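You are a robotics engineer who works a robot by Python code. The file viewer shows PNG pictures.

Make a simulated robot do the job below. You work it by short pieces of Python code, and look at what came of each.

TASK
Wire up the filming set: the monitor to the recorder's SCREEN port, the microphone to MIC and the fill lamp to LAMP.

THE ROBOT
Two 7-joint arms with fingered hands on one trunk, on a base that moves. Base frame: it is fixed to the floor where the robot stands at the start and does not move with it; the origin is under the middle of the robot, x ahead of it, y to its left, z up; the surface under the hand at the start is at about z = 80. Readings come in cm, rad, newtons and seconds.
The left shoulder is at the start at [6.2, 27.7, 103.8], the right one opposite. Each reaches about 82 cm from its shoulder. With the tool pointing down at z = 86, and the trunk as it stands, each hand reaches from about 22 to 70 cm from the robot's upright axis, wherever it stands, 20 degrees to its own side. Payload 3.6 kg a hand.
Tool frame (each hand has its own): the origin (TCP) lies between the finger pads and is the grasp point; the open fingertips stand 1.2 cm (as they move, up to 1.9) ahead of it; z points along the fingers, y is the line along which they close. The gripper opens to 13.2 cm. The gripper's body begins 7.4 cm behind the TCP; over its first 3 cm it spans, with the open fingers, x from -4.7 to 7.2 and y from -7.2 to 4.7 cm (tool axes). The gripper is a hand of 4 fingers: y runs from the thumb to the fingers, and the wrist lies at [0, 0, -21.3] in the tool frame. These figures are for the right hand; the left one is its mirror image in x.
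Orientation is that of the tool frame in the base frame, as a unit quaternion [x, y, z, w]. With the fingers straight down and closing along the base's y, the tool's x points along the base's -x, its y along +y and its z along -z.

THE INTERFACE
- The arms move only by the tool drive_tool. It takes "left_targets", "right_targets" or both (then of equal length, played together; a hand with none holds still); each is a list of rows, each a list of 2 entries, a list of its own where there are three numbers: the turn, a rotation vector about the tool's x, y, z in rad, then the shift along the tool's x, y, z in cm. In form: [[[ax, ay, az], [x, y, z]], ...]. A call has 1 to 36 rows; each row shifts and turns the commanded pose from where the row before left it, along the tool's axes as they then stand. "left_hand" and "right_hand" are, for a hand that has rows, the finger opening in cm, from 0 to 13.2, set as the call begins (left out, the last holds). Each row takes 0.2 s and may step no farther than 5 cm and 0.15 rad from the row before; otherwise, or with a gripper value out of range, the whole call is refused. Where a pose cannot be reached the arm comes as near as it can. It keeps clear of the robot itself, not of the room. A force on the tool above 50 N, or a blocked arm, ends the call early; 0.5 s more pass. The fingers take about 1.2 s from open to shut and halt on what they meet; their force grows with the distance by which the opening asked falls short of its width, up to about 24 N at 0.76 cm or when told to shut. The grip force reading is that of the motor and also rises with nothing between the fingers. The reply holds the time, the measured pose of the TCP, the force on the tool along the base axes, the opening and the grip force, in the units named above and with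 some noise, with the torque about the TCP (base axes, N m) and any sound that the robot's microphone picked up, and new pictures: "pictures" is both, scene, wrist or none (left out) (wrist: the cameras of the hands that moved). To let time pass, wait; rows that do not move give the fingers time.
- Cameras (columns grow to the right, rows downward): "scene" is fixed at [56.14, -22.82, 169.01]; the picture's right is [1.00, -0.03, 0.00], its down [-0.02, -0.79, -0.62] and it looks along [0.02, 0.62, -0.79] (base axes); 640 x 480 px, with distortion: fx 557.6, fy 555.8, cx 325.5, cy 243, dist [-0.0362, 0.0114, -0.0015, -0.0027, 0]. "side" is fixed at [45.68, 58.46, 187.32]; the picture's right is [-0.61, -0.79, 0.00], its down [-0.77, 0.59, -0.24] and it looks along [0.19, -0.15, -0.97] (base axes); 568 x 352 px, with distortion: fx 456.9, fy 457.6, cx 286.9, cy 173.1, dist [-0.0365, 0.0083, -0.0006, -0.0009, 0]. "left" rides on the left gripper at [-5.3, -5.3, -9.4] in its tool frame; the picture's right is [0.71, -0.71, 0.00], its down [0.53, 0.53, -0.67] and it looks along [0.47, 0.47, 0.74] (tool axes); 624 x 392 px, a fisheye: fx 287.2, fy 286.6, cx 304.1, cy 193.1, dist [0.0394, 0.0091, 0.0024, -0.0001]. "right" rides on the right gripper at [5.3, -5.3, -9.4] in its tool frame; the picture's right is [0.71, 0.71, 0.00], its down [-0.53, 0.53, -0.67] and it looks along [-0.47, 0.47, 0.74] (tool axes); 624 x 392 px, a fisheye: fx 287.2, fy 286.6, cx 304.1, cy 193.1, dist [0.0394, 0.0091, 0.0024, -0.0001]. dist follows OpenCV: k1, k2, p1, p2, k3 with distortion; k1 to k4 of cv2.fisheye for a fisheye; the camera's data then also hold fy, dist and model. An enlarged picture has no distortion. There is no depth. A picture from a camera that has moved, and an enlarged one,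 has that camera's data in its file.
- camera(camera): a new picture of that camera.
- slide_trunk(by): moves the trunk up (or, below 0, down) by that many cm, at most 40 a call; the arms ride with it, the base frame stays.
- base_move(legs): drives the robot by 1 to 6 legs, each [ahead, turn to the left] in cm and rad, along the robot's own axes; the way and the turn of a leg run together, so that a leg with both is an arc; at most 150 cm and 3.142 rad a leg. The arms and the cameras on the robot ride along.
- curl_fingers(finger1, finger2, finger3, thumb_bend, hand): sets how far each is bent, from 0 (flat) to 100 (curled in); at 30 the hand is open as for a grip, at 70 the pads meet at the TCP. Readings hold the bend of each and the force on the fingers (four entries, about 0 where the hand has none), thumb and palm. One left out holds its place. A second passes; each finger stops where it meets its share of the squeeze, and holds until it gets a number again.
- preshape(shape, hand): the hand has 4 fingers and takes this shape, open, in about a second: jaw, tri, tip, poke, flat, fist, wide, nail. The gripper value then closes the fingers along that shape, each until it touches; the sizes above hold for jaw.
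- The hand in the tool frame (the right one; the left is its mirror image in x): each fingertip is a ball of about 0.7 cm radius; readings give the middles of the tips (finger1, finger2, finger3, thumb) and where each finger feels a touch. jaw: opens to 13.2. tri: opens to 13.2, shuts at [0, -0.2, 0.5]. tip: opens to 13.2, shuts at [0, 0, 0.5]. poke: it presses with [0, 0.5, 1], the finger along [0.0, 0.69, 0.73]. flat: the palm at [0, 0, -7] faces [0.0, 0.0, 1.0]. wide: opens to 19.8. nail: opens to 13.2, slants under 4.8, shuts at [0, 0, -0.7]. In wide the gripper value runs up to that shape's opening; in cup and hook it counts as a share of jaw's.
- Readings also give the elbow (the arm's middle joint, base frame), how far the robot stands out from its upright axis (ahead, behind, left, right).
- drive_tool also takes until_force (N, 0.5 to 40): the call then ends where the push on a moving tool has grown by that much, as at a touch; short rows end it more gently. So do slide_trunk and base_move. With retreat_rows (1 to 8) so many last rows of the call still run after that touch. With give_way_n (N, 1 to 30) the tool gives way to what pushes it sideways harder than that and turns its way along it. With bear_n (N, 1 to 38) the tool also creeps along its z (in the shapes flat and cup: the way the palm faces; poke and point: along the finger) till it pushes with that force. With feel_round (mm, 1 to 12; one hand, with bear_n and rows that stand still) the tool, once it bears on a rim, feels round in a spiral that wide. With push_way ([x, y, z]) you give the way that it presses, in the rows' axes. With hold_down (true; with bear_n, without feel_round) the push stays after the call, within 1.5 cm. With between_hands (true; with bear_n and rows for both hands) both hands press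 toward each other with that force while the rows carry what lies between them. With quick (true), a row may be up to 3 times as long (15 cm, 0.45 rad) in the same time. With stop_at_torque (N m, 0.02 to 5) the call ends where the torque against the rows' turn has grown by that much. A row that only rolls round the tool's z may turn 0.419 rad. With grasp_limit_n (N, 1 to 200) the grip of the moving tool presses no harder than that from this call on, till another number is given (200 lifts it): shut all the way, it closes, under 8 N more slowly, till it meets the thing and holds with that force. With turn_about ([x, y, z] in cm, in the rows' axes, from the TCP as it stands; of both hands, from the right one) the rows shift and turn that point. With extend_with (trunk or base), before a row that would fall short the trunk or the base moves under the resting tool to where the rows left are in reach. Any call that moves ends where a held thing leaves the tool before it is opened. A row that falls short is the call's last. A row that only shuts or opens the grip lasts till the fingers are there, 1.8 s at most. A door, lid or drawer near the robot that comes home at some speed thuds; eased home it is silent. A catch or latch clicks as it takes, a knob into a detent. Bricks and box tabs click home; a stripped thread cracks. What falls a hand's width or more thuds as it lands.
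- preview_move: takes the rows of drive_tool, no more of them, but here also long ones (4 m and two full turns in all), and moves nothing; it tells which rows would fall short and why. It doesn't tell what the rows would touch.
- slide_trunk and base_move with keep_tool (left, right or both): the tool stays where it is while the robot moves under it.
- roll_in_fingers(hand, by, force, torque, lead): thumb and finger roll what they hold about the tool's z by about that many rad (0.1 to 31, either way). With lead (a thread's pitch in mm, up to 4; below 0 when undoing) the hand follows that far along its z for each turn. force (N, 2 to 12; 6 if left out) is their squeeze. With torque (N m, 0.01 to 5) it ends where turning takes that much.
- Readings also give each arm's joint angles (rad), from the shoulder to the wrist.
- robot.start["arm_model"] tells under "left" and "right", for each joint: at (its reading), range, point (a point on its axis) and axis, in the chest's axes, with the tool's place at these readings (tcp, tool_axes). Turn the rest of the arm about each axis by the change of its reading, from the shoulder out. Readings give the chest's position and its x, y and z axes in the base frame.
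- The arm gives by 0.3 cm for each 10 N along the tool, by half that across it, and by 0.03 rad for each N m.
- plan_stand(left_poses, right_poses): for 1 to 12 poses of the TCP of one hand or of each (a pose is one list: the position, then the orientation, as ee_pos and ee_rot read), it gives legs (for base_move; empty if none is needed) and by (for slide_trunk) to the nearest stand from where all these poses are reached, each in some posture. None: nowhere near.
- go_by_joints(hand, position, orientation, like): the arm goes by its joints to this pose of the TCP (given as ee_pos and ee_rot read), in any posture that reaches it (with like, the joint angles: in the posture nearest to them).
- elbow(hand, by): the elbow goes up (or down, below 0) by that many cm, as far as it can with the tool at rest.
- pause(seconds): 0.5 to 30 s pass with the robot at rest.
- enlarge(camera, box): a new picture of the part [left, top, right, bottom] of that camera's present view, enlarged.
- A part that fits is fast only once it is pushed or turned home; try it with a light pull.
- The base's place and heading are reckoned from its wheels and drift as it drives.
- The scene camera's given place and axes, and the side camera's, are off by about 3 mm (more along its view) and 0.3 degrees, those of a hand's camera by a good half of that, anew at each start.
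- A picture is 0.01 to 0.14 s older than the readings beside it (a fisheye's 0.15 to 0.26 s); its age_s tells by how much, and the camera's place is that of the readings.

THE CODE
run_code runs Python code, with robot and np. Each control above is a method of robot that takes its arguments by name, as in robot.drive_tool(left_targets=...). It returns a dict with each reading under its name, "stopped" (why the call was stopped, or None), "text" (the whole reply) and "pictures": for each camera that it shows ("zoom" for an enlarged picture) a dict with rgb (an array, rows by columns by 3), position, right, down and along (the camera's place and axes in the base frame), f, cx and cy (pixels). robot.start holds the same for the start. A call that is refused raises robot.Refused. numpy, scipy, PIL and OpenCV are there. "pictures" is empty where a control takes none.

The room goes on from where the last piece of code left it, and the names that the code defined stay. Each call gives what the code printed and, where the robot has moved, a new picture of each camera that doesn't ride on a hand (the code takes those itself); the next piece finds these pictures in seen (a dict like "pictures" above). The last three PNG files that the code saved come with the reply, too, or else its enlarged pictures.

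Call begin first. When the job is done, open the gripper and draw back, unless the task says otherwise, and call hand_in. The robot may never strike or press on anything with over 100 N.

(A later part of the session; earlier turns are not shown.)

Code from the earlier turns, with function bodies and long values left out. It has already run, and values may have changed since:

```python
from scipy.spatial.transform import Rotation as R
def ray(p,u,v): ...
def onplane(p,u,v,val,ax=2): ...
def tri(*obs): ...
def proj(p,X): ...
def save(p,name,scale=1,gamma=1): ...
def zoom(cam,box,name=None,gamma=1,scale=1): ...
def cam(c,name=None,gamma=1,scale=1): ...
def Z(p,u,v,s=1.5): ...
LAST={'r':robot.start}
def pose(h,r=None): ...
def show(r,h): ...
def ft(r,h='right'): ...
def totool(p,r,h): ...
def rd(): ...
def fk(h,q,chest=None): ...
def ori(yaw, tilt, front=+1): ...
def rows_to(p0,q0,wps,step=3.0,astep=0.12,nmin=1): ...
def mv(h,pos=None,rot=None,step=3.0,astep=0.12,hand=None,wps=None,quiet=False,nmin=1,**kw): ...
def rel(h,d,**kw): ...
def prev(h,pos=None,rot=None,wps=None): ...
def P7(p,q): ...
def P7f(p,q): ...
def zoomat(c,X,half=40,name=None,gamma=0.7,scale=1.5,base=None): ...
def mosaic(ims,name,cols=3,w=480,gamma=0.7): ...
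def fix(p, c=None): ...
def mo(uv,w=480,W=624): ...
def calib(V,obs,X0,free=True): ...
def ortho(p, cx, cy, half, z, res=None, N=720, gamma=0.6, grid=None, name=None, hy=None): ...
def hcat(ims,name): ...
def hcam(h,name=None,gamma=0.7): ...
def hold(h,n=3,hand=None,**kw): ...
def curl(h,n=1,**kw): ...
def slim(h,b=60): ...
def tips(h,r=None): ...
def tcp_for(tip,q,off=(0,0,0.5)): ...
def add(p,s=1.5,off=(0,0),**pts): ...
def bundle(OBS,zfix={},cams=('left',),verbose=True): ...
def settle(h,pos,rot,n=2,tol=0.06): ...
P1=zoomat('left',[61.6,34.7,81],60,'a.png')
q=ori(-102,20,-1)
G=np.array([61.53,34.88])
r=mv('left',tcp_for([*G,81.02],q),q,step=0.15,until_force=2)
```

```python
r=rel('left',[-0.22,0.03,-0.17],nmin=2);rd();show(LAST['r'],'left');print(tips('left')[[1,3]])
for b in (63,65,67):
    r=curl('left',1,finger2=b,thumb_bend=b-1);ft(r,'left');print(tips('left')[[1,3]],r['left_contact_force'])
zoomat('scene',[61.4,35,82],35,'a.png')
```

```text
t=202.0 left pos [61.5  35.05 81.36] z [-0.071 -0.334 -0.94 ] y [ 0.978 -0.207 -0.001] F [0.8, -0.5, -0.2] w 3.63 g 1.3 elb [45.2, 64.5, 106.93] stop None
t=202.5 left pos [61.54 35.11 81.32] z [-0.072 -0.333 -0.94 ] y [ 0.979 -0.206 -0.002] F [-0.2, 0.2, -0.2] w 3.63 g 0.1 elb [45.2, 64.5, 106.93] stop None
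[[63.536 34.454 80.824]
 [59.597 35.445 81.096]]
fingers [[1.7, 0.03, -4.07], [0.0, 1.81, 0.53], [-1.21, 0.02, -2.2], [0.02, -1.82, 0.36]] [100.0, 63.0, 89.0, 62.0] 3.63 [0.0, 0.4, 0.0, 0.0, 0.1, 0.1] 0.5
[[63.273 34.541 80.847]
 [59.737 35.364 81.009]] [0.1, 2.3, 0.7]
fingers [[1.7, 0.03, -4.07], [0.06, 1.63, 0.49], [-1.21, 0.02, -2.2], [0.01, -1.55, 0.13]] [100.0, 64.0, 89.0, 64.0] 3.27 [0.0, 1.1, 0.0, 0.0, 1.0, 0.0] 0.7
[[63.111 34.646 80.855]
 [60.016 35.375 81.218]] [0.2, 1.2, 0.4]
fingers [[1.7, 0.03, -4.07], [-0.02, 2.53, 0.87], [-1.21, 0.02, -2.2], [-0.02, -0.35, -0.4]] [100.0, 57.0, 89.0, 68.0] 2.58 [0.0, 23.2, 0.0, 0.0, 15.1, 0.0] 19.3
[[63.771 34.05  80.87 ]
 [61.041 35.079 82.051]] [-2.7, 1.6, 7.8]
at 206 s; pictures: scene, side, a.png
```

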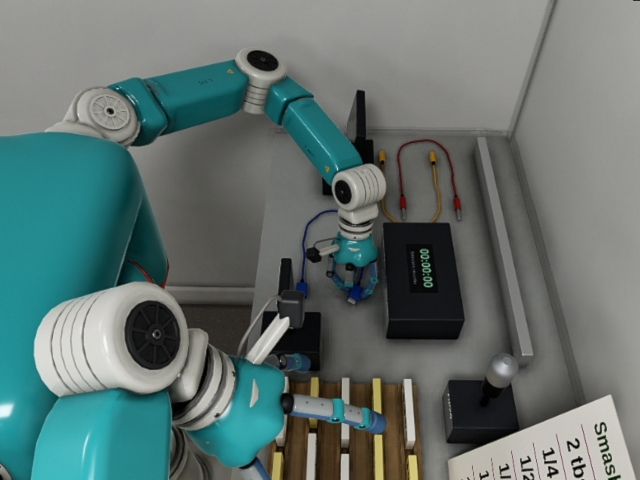

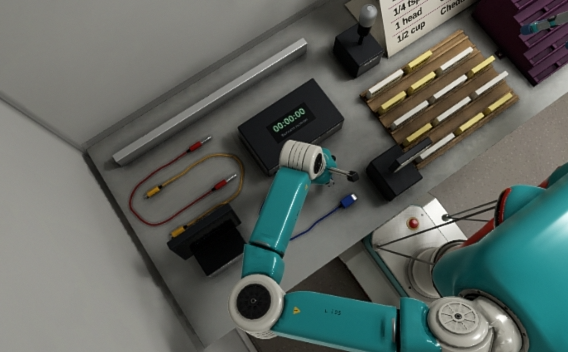

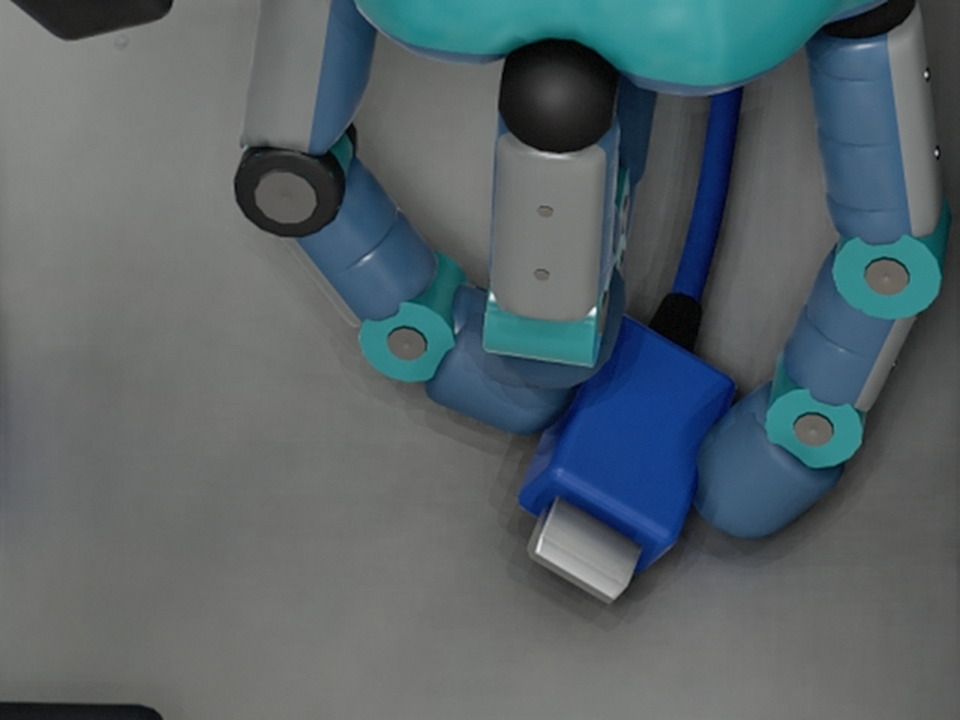

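```python
r=curl('left',1,finger2=57,thumb_bend=57);ft(r,'left')
r=rel('left',[0.3,0,1.5],step=0.5);r=rel('left',[-2,2,7],step=1.5)
zoomat('scene',[61.4,35,82],45,'a.png')
print('thumb-finger2 at 24N')
for b in (64,68,70,72,74,78):
    r=curl('left',1,finger2=b,thumb_bend=b);ft(r,'left')
r=rd();ft(r,'left');print(r['text'])
r=curl('left',1,finger2=57,thumb_bend=57);ft(r,'left')
```

```text
fingers [[1.7, 0.03, -4.07], [-0.07, 3.18, 0.44], [-1.21, 0.02, -2.2], [0.0, -2.49, 0.23]] [100.0, 55.0, 89.0, 56.0] 3.71 [0.0, 0.7, 0.0, 0.1, 0.0, 0.1] 0.3
t=208.9 left pos [61.73 35.17 82.72] z [-0.071 -0.334 -0.94 ] y [ 0.978 -0.207 -0.001] F [0.2, -0.4, 0.2] w 3.87 g 0.1 elb [45.4, 64.51, 108.02] stop None
t=210.5 left pos [59.63 37.13 89.83] z [-0.071 -0.332 -0.941] y [ 0.978 -0.207 -0.001] F [0.3, -0.1, 0.0] w 3.87 g 0.1 elb [44.0, 67.21, 111.95] stop None
thumb-finger2 at 24N
fingers [[1.7, 0.03, -4.07], [-0.01, 1.68, 0.49], [-1.21, 0.02, -2.2], [-0.01, -1.4, 0.32]] [100.0, 64.0, 89.0, 64.0] 3.46 [0.0, 0.1, 0.0, 0.1, 0.0, 0.0] 0.1
fingers [[1.7, 0.03, -4.07], [-0.01, 1.0, 0.51], [-1.21, 0.02, -2.2], [-0.01, -0.76, 0.36]] [100.0, 68.0, 89.0, 70.0] 3.39 [0.0, 0.0, 0.0, 0.0, 0.1, 0.0] 0.0
fingers [[1.7, 0.03, -4.07], [-0.1, 0.72, 0.62], [-1.21, 0.02, -2.2], [0.06, -0.47, 0.44]] [100.0, 70.0, 89.0, 71.0] 3.39 [0.0, 0.1, 0.0, 0.0, 0.0, 0.0] 0.1
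fingers [[1.7, 0.03, -4.07], [0.01, 0.66, 0.39], [-1.21, 0.02, -2.2], [0.0, -0.4, 0.34]] [100.0, 70.0, 89.0, 72.0] 3.27 [0.0, 0.0, 0.1, 0.0, 0.0, 0.0] 0.1
fingers [[1.7, 0.03, -4.07], [0.03, 0.6, 0.43], [-1.21, 0.02, -2.2], [-0.01, -0.29, 0.23]] [100.0, 71.0, 89.0, 74.0] 3.14 [0.0, 0.0, 0.0, 0.0, 0.0, 0.1] 0.2
fingers [[1.7, 0.03, -4.07], [0.03, 0.71, 0.32], [-1.21, 0.02, -2.2], [-0.04, -0.15, 0.02]] [100.0, 71.0, 89.0, 74.0] 2.99 [0.0, 0.0, 0.1, 0.1, 0.0, 0.1] 0.0
fingers [[1.7, 0.03, -4.07], [0.03, 0.71, 0.32], [-1.21, 0.02, -2.2], [-0.01, -0.06, 0.04]] [100.0, 71.0, 89.0, 75.0] 3.03 [0.0, 0.0, 0.0, 0.0, 0.1, 0.0] 0.0
t: 216.8
left_ee_pos: [59.65, 37.12, 89.8]
left_ee_rot: [0.764, 0.621, -0.134, 0.109]
left_contact_force: [0.2, 1.0, 0.7]
left_mean force: [0.0, 0.03, 0.1]
left_ft_torque: [0.01, -0.01, 0.02]
left_grip_width: 3.03
left_grasp_force: 0.0
left_shape: fingers
left_bend: [100.0, 71.0, 89.0, 75.0]
left_finger forces: [0.0, 0.0, 0.0, 0.0, 0.1, 0.0]
left_fingertips: [[1.7, 0.03, -4.07], [0.03, 0.71, 0.32], [-1.21, 0.02, -2.2], [-0.01, -0.06, 0.04]]
left_joint angles: [1.028, 1.206, -1.037, 1.988, -1.443, 1.265, -2.37]
left_elbow: [44.0, 67.21, 111.95]
right_ee_pos: [54.07, -5.96, 119.75]
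right_ee_rot: [0.966, 0.0, 0.258, 0.001]
right_contact_force: [0.1, -1.1, -1.0]
right_mean force: [0.03, -0.01, 0.22]
right_ft_torque: [-0.01, -0.01, -0.02]
right_grip_width: 13.18
right_grasp_force: 0.1
right_shape: jaw
right_bend: [30.0, 30.0, 30.0, 30.0]
right_finger forces: [0.0, 0.1, 0.0, 0.1, 0.0, 0.0]
right_fingertips: [[7.21, 0.02, 0.49], [0.12, 7.33, 0.59], [-7.31, -0.06, 0.5], [0.01, -7.35, 0.55]]
right_joint angles: [1.77, 1.18, -0.791, 2.236, -1.384, 1.831, -0.129]
right_elbow: [41.6, -33.23, 128.49]
trunk travel left (down, up): [-41.8, 25.8]
robot x, y, heading: [17.9, 15.7, -0.041]
stands out: [47.0, 25.0, 59.4, 54.5]
chest position: [18.83, 15.46, 114.1]
chest axes: [[0.9985, -0.0446, -0.0318], [0.0446, 0.999, 0.0], [0.0318, -0.0014, 0.9995]]
fingers [[1.7, 0.03, -4.07], [0.01, 2.99, 0.48], [-1.21, 0.02, -2.2], [0.04, -2.44, 0.1]] [100.0, 56.0, 89.0, 38.0] 3.64 [0.0, 0.0, 0.1, 0.0, 0.0, 0.0] 0.2
at 218 s; pictures: scene, side, a.png
```

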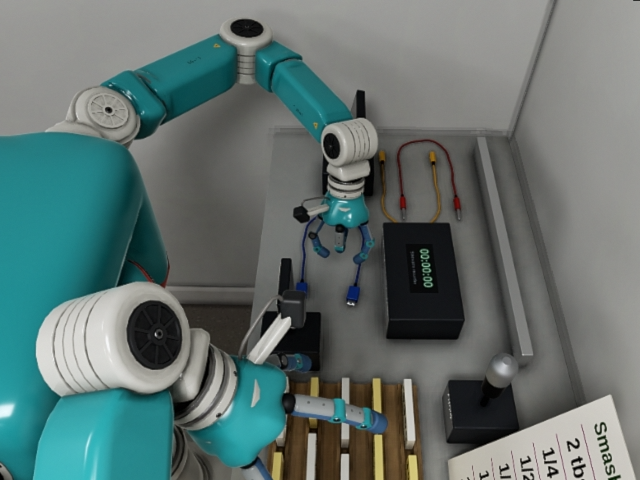

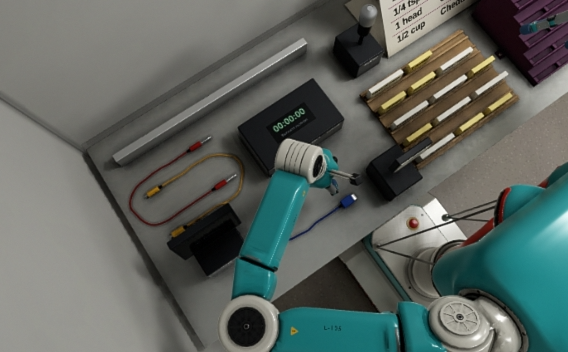

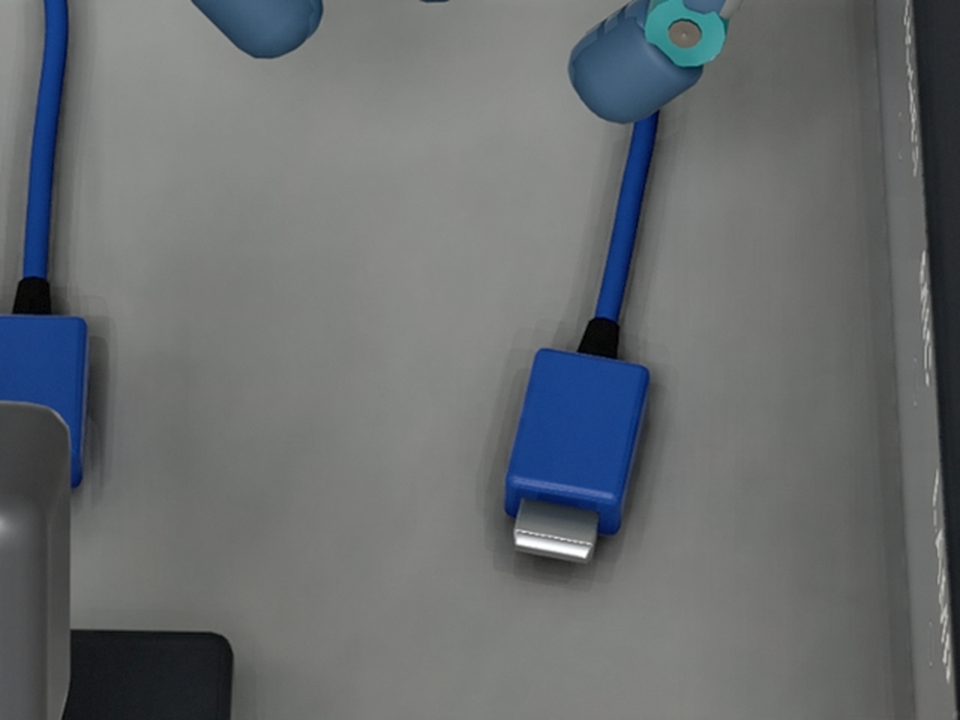

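```python
r=mv('left',[58,42,93],ori(-10,0,-1))
r=robot.preshape(shape='jaw',hand='left');LAST['r']=r;ft(r,'left')
r=hold('left',8,hand=9);ft(r,'left')
for i in range(3): r=curl('left',1,thumb_bend=100);ft(r,'left')
for i in range(3): r=curl('left',1,finger2=100);ft(r,'left')
for b in (55,60,62,64,66):
    r=curl('left',1,finger1=b,finger3=b);ft(r,'left')
r=curl('left',1,finger1=60,finger3=60);ft(r,'left')
c=hcam('left','a.png');zoomat('scene',[58,42,96],50,'b.png')
```

```text
t=221.3 left pos [57.99 41.95 93.13] z [-0.    -0.002 -1.   ] y [ 0.179  0.984 -0.002] F [0.5, -0.3, 0.1] w 3.87 g 0.0 elb [43.82, 67.25, 115.46] stop None
jaw [[-7.11, -0.04, 0.6], [0.03, 7.21, 0.45], [7.12, 0.01, 0.65], [0.06, -7.23, 0.56]] [31.0, 30.0, 31.0, 32.0] 12.87 [0.0, 0.1, 0.1, 0.0, 0.0, 0.1] 0.1
jaw [[-5.21, 0.05, 0.59], [0.01, 5.19, 0.6], [5.11, -0.02, 0.62], [0.01, -5.24, 0.52]] [43.0, 43.0, 43.0, 43.0] 9.01 [0.0, 0.1, 0.0, 0.0, 0.0, 0.0] 0.0
fingers [[-5.21, 0.05, 0.59], [0.01, 5.19, 0.6], [5.11, -0.02, 0.62], [-0.01, 1.31, -1.67]] [43.0, 43.0, 43.0, 78.0] 4.28 [0.0, 0.0, 0.1, 0.0, 0.1, 0.0] 0.1
fingers [[-5.21, 0.05, 0.59], [0.01, 5.19, 0.6], [5.11, -0.02, 0.62], [-0.06, 2.41, -3.43]] [43.0, 43.0, 43.0, 100.0] 5.39 [0.1, 0.0, 0.0, 0.1, 0.0, 0.0] 0.0
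fingers [[-5.21, 0.05, 0.59], [0.01, 5.19, 0.6], [5.11, -0.02, 0.62], [0.01, 2.33, -3.38]] [43.0, 43.0, 43.0, 100.0] 5.43 [0.1, 0.0, 0.1, 0.0, 0.0, 0.1] 0.1
fingers [[-5.21, 0.05, 0.59], [-0.04, 0.89, -0.28], [5.11, -0.02, 0.62], [0.02, 2.43, -3.32]] [43.0, 72.0, 43.0, 100.0] 5.39 [0.0, 0.0, 0.1, 0.0, 0.1, 0.1] 0.0
fingers [[-5.21, 0.05, 0.59], [-0.03, -0.52, -1.8], [5.11, -0.02, 0.62], [-0.01, 2.32, -3.72]] [43.0, 85.0, 43.0, 99.0] 5.54 [0.0, 0.1, 0.1, 0.0, 0.1, 0.0] 0.1
fingers [[-5.21, 0.05, 0.59], [0.06, -0.52, -2.2], [5.11, -0.02, 0.62], [-0.01, 2.32, -3.72]] [43.0, 87.0, 43.0, 100.0] 5.6 [0.1, 0.0, 0.0, 0.0, 0.1, 0.0] 0.0
fingers [[-3.18, 0.1, 0.66], [-0.07, -0.61, -2.24], [3.16, -0.01, 0.55], [-0.01, 2.32, -3.72]] [55.0, 87.0, 55.0, 100.0] 4.37 [0.1, 0.0, 0.0, 0.0, 0.0, 0.0] 0.1
fingers [[-2.27, 0.08, 0.6], [-0.01, -0.46, -2.11], [2.28, -0.07, 0.63], [-0.01, 2.32, -3.72]] [60.0, 86.0, 60.0, 100.0] 3.92 [0.0, 0.0, 0.0, 0.0, 0.0, 0.1] 0.1
fingers [[-1.96, 0.01, 0.6], [0.05, -0.54, -2.16], [1.98, 0.02, 0.61], [0.05, 2.4, -3.82]] [62.0, 87.0, 62.0, 100.0] 3.82 [0.1, 0.1, 0.1, 0.1, 0.1, 0.0] 0.1
fingers [[-1.58, -0.06, 0.62], [0.05, -0.54, -2.16], [1.72, -0.03, 0.55], [0.05, 2.4, -3.82]] [64.0, 86.0, 64.0, 100.0] 3.69 [0.0, 0.0, 0.0, 0.1, 0.0, 0.1] 0.1
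fingers [[-1.27, -0.03, 0.61], [0.05, -0.54, -2.16], [1.41, -0.02, 0.51], [0.05, 2.4, -3.82]] [66.0, 86.0, 66.0, 100.0] 3.63 [0.1, 0.0, 0.0, 0.0, 0.1, 0.0] 0.0
fingers [[-2.31, 0.09, 0.49], [0.05, -0.54, -2.16], [2.26, -0.07, 0.49], [0.05, 2.4, -3.82]] [60.0, 87.0, 60.0, 100.0] 3.9 [0.0, 0.0, 0.1, 0.1, 0.1, 0.1] 0.0
at 237 s; pictures: scene, side, a.png, b.png
```

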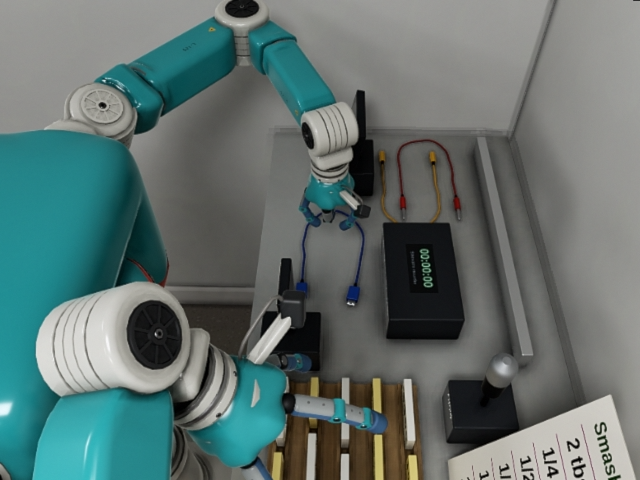

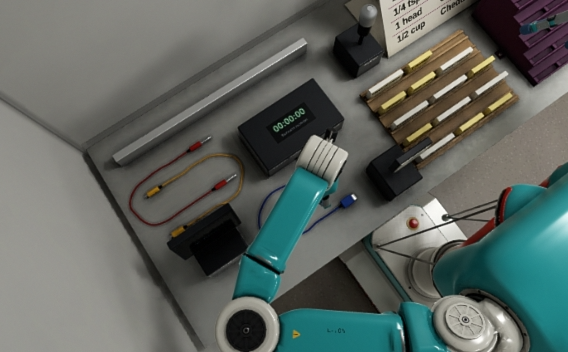

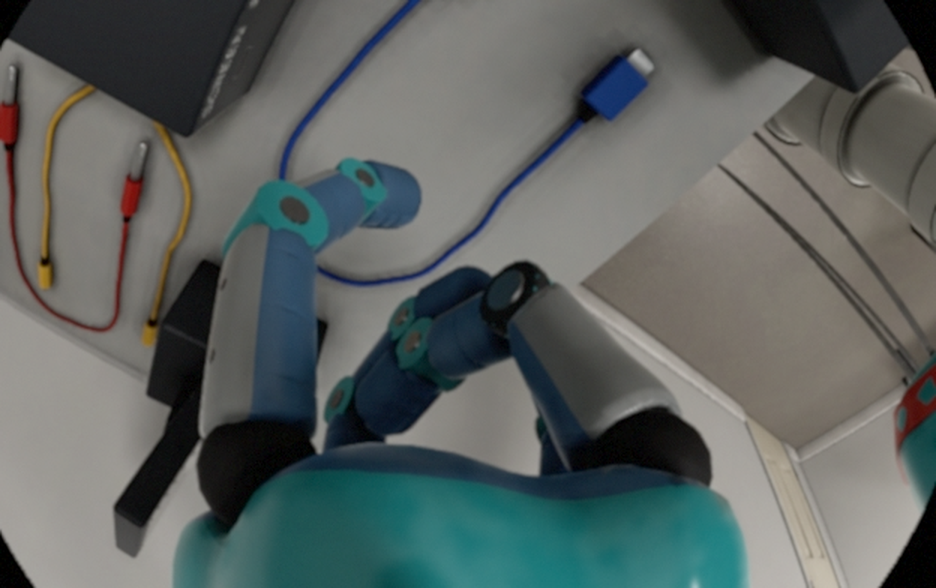

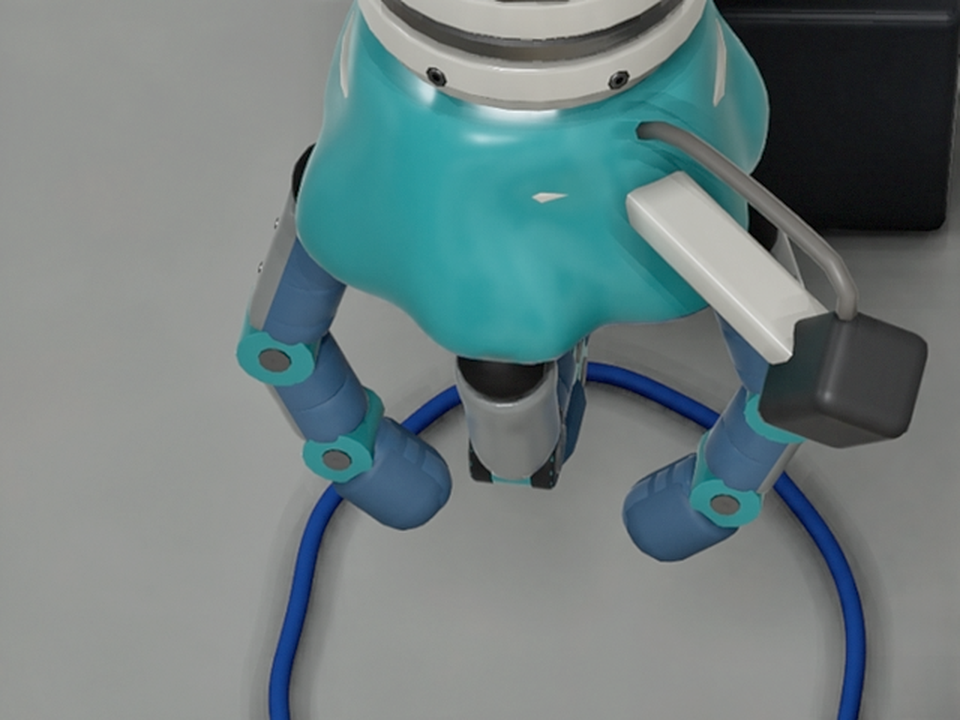

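```python
def ori2(yaw,tilt,roll=0):
    y=np.radians(yaw);t=np.radians(tilt)
    a=np.array([np.cos(y),np.sin(y),0]);u=np.array([0,0,1.])
    z=-np.cos(t)*u+np.sin(t)*a; yy=-(np.cos(t)*a+np.sin(t)*u)
    return R.from_rotvec(a*np.radians(roll))*R.from_matrix(np.stack([np.cross(yy,z),yy,z],1))
def slim2(h,b=60):
    r=robot.preshape(shape='jaw',hand=h);LAST['r']=r
    hold(h,8,hand=9)
    curl(h,2,thumb_bend=100);curl(h,3,finger2=100)
    r=curl(h,2,finger1=b,finger3=b);ft(r,h);return r
q=ori2(-102,20)
r=mv('left',tcp_for([61.5,36.2,85],q),q,step=1.5);rd();print(r['left_joint angles'])
P1=zoomat('left',[62.2,34.7,81],60,'a.png')
ortho(P1,62.2,34.7,4,81.2,name='b.png')
```

```text
t=239.3 left pos [61.45 36.33 85.38] z [-0.069 -0.332 -0.941] y [ 0.19   0.922 -0.339] F [-0.7, -0.4, -1.3] w 3.95 g 0.0 elb [44.7, 65.81, 109.71] stop None
[0.986, 1.11, -1.093, 1.868, -1.527, 1.211, -0.848]
at 240 s; pictures: scene, side, a.png, b.png
```

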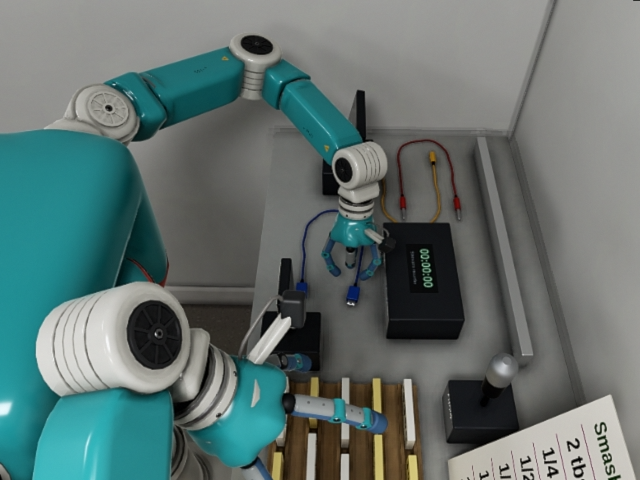

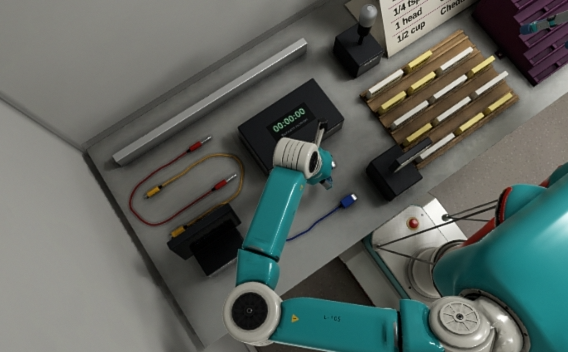

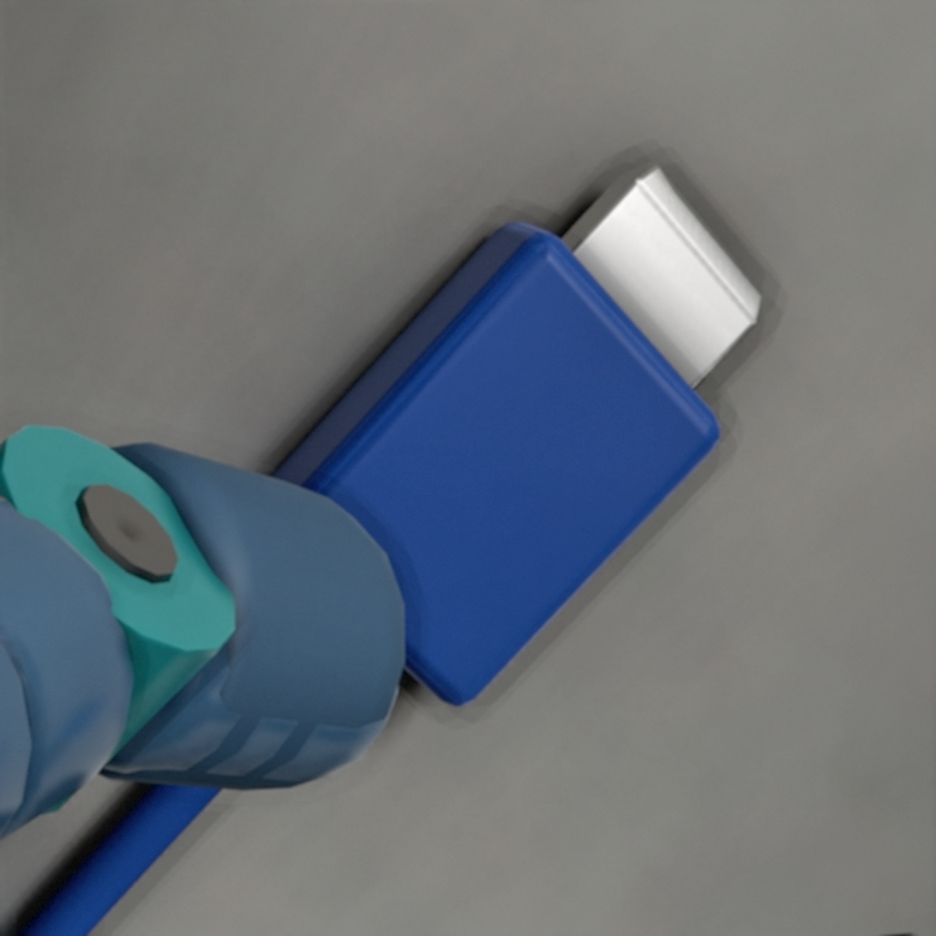

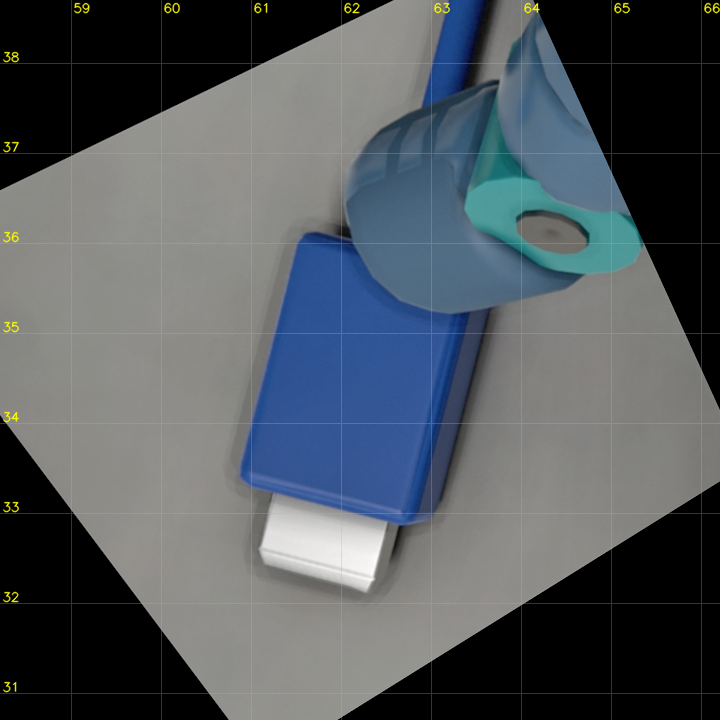

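```python
q=ori2(-103.5,20);G=np.array([61.98,34.8])
r=mv('left',tcp_for([*G,83.3],q),q,step=0.6,until_force=2.5)
settle('left',tcp_for([*G,82.2],q),q)
r=mv('left',tcp_for([*G,80.7],q),q,step=0.15,until_force=2);rd();show(LAST['r'],'left');print(tips('left')[[0,2]]);ft(LAST['r'],'left')
zoomat('scene',[62.4,35,82],40,'a.png')
```

```text
t=241.2 left pos [62.07 35.09 83.74] z [-0.084 -0.335 -0.938] y [ 0.225  0.911 -0.345] F [-0.5, -0.2, -0.8] w 3.95 g 0.1 elb [45.61, 64.28, 108.29] stop None
t=243.5 left pos [62.04 34.94 82.82] z [-0.086 -0.327 -0.941] y [ 0.215  0.916 -0.338] F [-0.6, 0.5, 0.4] w 3.97 g 0.0 elb [45.67, 63.98, 108.05] stop None
t=246.6 left pos [62.16 35.01 81.35] z [-0.077 -0.334 -0.939] y [ 0.218  0.914 -0.343] F [-1.6, 2.3, 3.4] w 4.03 g 3.4 elb [45.7, 64.05, 106.86] stop stopped in row 12 (left hand): the force on the tool changed by as much as was asked; the commanded pose now lies on the row's line, as far along as the tool got
t=247.1 left pos [62.23 34.97 81.21] z [-0.075 -0.334 -0.939] y [ 0.219  0.914 -0.343] F [-0.5, -0.1, 0.0] w 3.87 g 0.1 elb [45.7, 64.05, 106.86] stop None
[[64.312 34.162 80.735]
 [59.781 35.336 80.711]]
fingers [[-2.21, -0.12, 0.56], [0.04, -0.58, -2.2], [2.47, -0.03, 0.53], [0.02, 2.31, -3.81]] [61.0, 87.0, 59.0, 100.0] 3.87 [0.5, 0.1, 0.0, 0.0, 0.0, 0.0] 0.1
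at 247 s; pictures: scene, side, a.png
```

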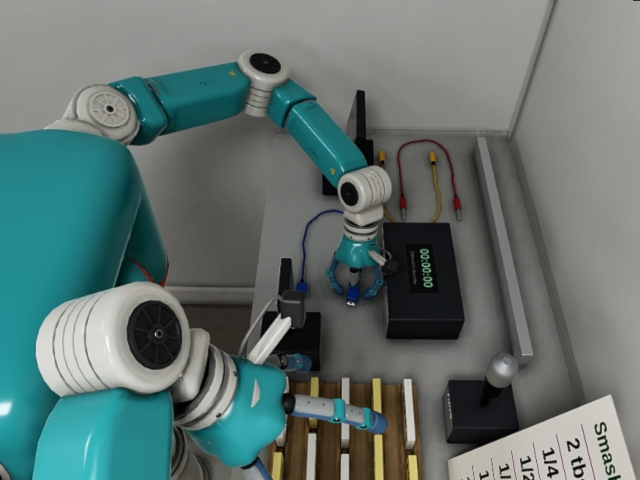

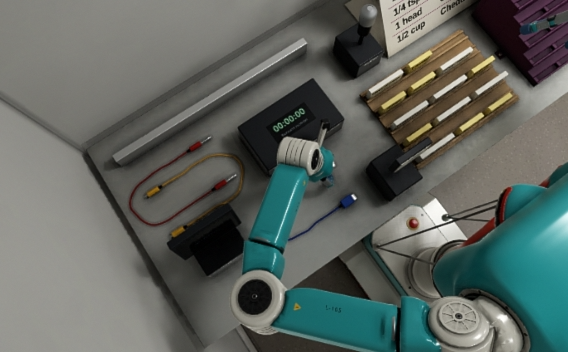

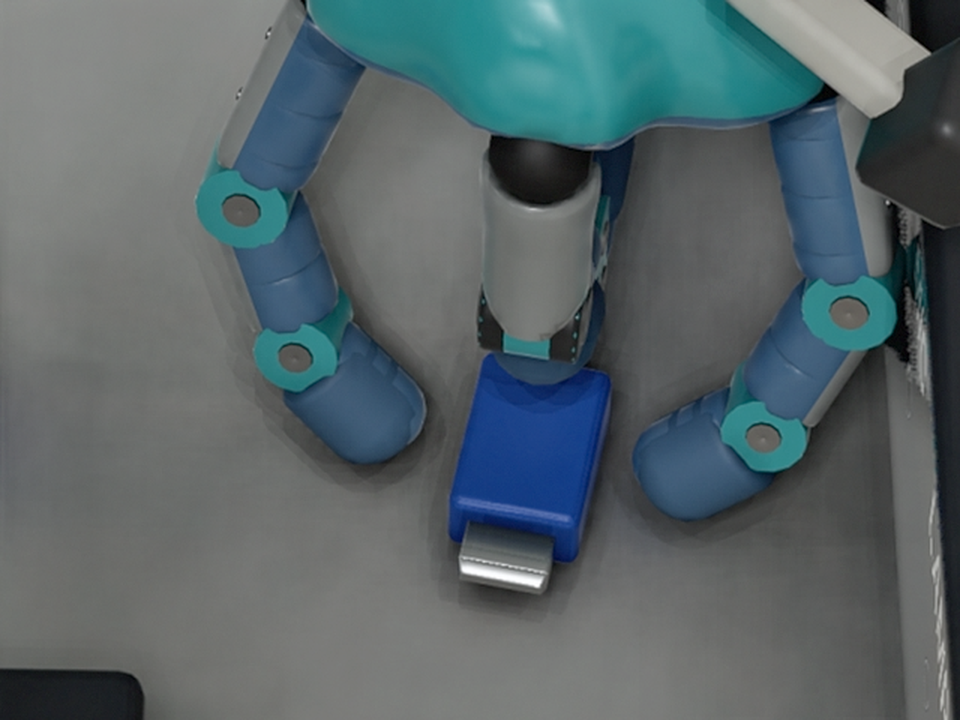

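```python
r=hold('left',1,grasp_limit_n=12);ft(r,'left')
for b in (63,65,67):
    r=curl('left',1,finger1=b,finger3=b);ft(r,'left');print(tips('left')[[0,2]].ravel(),r['left_contact_force'])
zoomat('scene',[62.4,35,82],40,'a.png')
```

```text
fingers [[-2.27, 0.09, 0.46], [-0.01, -0.59, -2.09], [2.2, -0.06, 0.59], [-0.03, 2.4, -3.75]] [60.0, 86.0, 60.0, 100.0] 3.99 [0.0, 0.0, 2.6, 0.0, 0.1, 0.0] 1.2
fingers [[-1.76, -0.06, 0.51], [-0.05, -0.53, -2.12], [1.7, 0.07, 0.37], [-0.03, 2.4, -3.75]] [63.0, 86.0, 64.0, 100.0] 3.73 [1.4, 0.1, 0.0, 0.1, 0.0, 0.1] 0.6
[63.861 34.298 80.959 60.534 35.263 81.031] [0.5, -0.3, 1.8]
fingers [[-1.6, -0.05, 0.69], [0.01, -0.59, -2.1], [1.59, -0.02, 0.57], [-0.01, 2.26, -3.86]] [64.0, 86.0, 65.0, 100.0] 3.75 [3.7, 0.1, 3.6, 0.1, 0.1, 0.1] 3.6
[63.673 34.313 80.833 60.585 35.119 80.927] [0.0, -1.0, 2.9]
fingers [[-1.58, 0.0, 0.76], [0.01, -0.59, -2.1], [1.39, 0.01, 0.71], [-0.01, 2.26, -3.86]] [64.0, 86.0, 64.0, 100.0] 3.84 [4.7, 0.0, 5.7, 0.0, 0.1, 0.0] 5.1
[63.7   34.331 80.753 60.817 35.043 80.783] [-1.2, 0.8, 6.1]
at 251 s; pictures: scene, side, a.png
```

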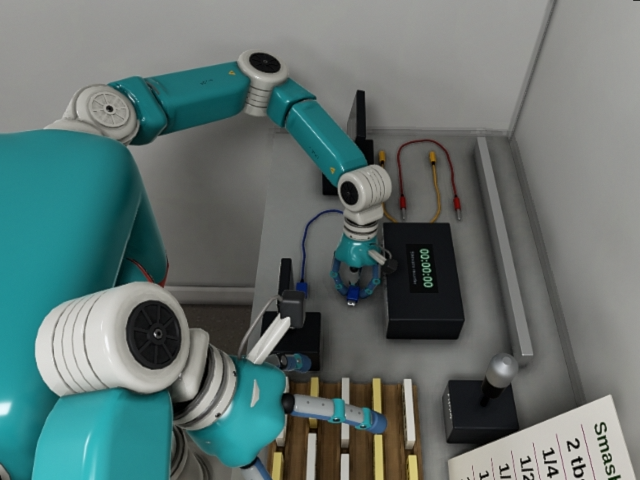

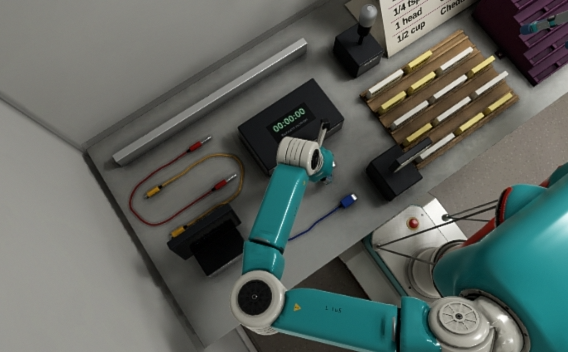

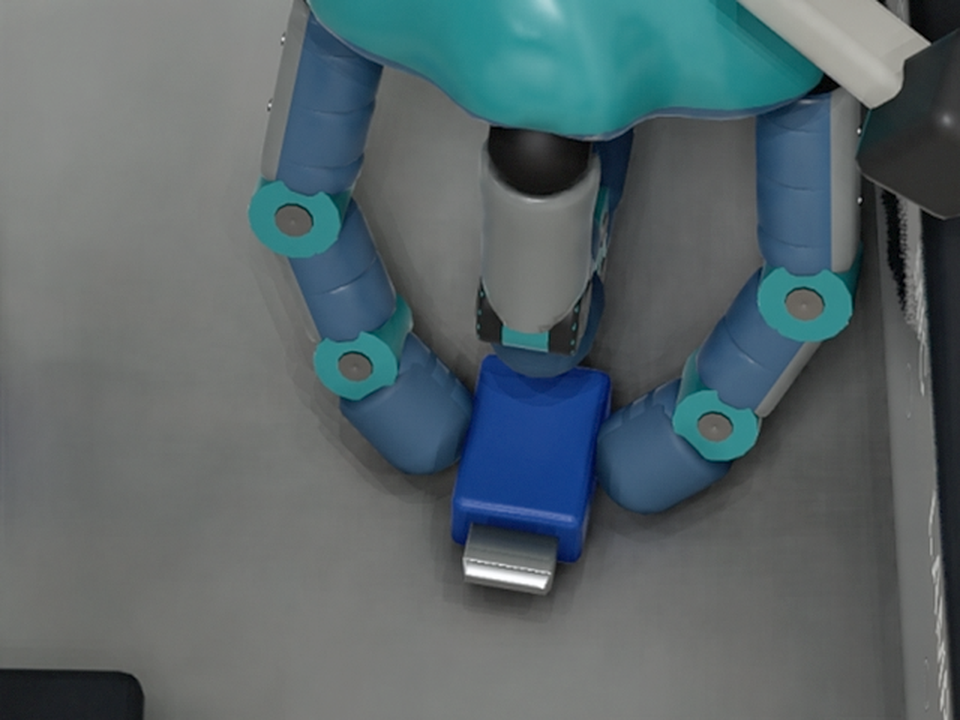

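```python
r=rel('left',[0,0,0.25],nmin=2);ft(r,'left')
r=curl('left',1,finger1=69,finger3=69);ft(r,'left');show(r,'left')
r=rel('left',[0,0,0.5],nmin=2);ft(r,'left')
r=curl('left',1,finger1=72,finger3=72);ft(r,'left');show(r,'left')
r=rel('left',[-1,0.5,2.5],step=0.5);rd();ft(LAST['r'],'left')
zoomat('scene',pose('left')[0],35,'a.png')
H1=zoomat('left',pose('left')[0]+pose('left')[1].apply([0,-1,1]),70,'b.png')
```

```text
t=252.0 left pos [62.17 34.96 81.48] z [-0.075 -0.334 -0.939] y [ 0.219  0.914 -0.343] F [1.1, 0.8, 3.4] w 3.87 g 2.8 elb [45.47, 63.98, 107.29] stop None
fingers [[-1.58, 0.0, 0.76], [0.01, -0.59, -2.1], [1.39, 0.01, 0.71], [-0.01, 2.26, -3.86]] [63.0, 86.0, 64.0, 100.0] 3.87 [3.7, 0.0, 3.1, 0.0, 0.0, 0.0] 2.8
fingers [[-1.67, 0.0, 0.77], [0.01, -0.59, -2.1], [1.5, 0.01, 0.82], [-0.01, 2.24, -3.83]] [63.0, 86.0, 64.0, 100.0] 3.91 [5.6, 0.1, 3.5, 0.1, 0.0, 0.0] 4.1
t=252.9 left pos [62.11 34.99 81.67] z [-0.075 -0.336 -0.939] y [ 0.219  0.913 -0.344] F [0.4, 1.0, 4.8] w 3.91 g 4.1 elb [45.47, 63.98, 107.29] stop None
t=253.8 left pos [62.01 34.85 81.89] z [-0.077 -0.336 -0.939] y [ 0.218  0.913 -0.345] F [0.0, -0.1, -0.6] w 4.0 g 2.3 elb [45.95, 63.97, 107.7] stop None
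fingers [[-1.67, 0.02, 0.78], [0.05, -0.49, -2.13], [1.5, 0.01, 0.82], [0.01, 2.34, -3.82]] [63.0, 86.0, 64.0, 100.0] 4.0 [2.1, 0.0, 2.1, 0.0, 0.1, 0.0] 2.3
fingers [[-1.64, 0.04, 0.8], [-0.03, -0.57, -2.07], [1.38, 0.0, 0.72], [0.0, 2.29, -3.8]] [63.0, 86.0, 65.0, 100.0] 3.96 [3.7, 0.0, 3.7, 0.1, 0.1, 0.0] 3.8
t=254.7 left pos [62.   34.85 81.92] z [-0.077 -0.336 -0.939] y [ 0.22   0.913 -0.345] F [-0.3, -0.5, 0.0] w 3.96 g 3.8 elb [45.64, 64.03, 107.46] stop None
t=256.3 left pos [60.94 35.38 84.46] z [-0.077 -0.336 -0.939] y [ 0.22   0.913 -0.345] F [0.3, 0.2, -0.2] w 3.96 g 4.0 elb [45.11, 65.29, 109.33] stop None
fingers [[-1.64, 0.04, 0.8], [0.02, -0.5, -2.08], [1.38, 0.0, 0.72], [0.0, 2.29, -3.8]] [63.0, 86.0, 65.0, 100.0] 3.96 [3.8, 0.1, 3.8, 0.1, 0.1, 0.0] 3.7
at 257 s; pictures: scene, side, a.png, b.png
```

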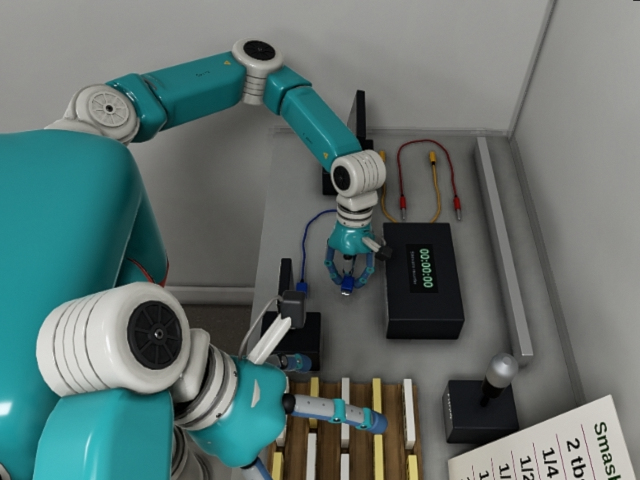

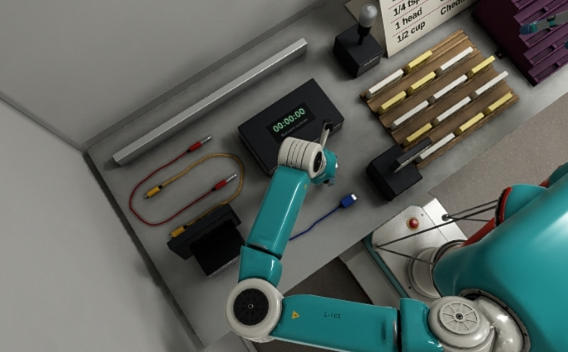

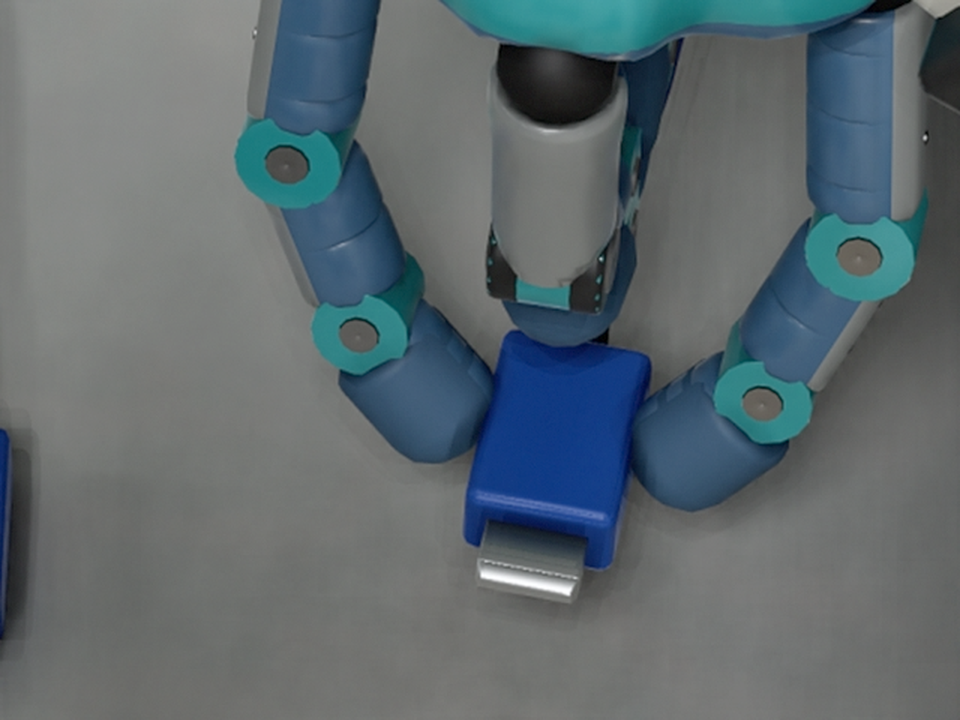

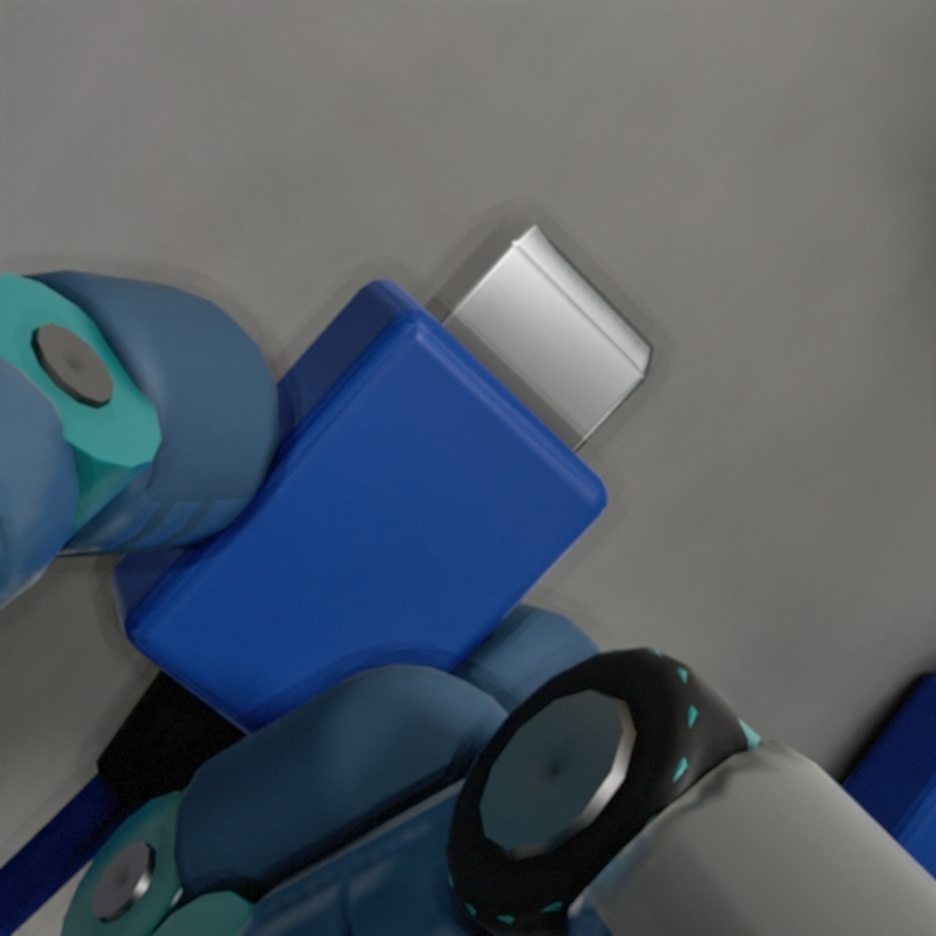

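```python
r=hold('left',1,grasp_limit_n=200);ft(r,'left')
r=curl('left',1,finger1=74,finger3=74);ft(r,'left')
r=curl('left',1,finger1=78,finger3=78);ft(r,'left')
rd();ft(LAST['r'],'left')
H1=zoomat('left',pose('left')[0]+pose('left')[1].apply([0,-1,1]),70,'b.png')
Hs=zoomat('scene',pose('left')[0],35,'a.png')
```

```text
fingers [[-1.64, 0.04, 0.8], [-0.05, -0.63, -2.17], [1.38, 0.0, 0.72], [0.05, 2.31, -3.77]] [63.0, 87.0, 65.0, 100.0] 3.91 [3.8, 0.0, 3.8, 0.0, 0.0, 0.0] 3.9
fingers [[-1.64, 0.04, 0.8], [-0.05, -0.63, -2.17], [1.25, 0.06, 0.76], [0.05, 2.31, -3.77]] [63.0, 87.0, 65.0, 100.0] 3.93 [7.3, 0.0, 7.3, 0.0, 0.0, 0.0] 7.6
fingers [[-1.64, 0.04, 0.8], [-0.05, -0.63, -2.17], [1.36, -0.08, 0.6], [0.05, 2.31, -3.77]] [63.0, 87.0, 66.0, 100.0] 3.93 [7.7, 0.0, 7.7, 0.1, 0.0, 0.0] 8.0
fingers [[-1.64, 0.04, 0.8], [-0.05, -0.63, -2.17], [1.36, -0.08, 0.6], [-0.01, 2.47, -3.95]] [63.0, 87.0, 66.0, 100.0] 3.96 [7.7, 0.0, 7.7, 0.0, 0.0, 0.1] 7.6
at 260 s; pictures: scene, side, b.png, a.png
```

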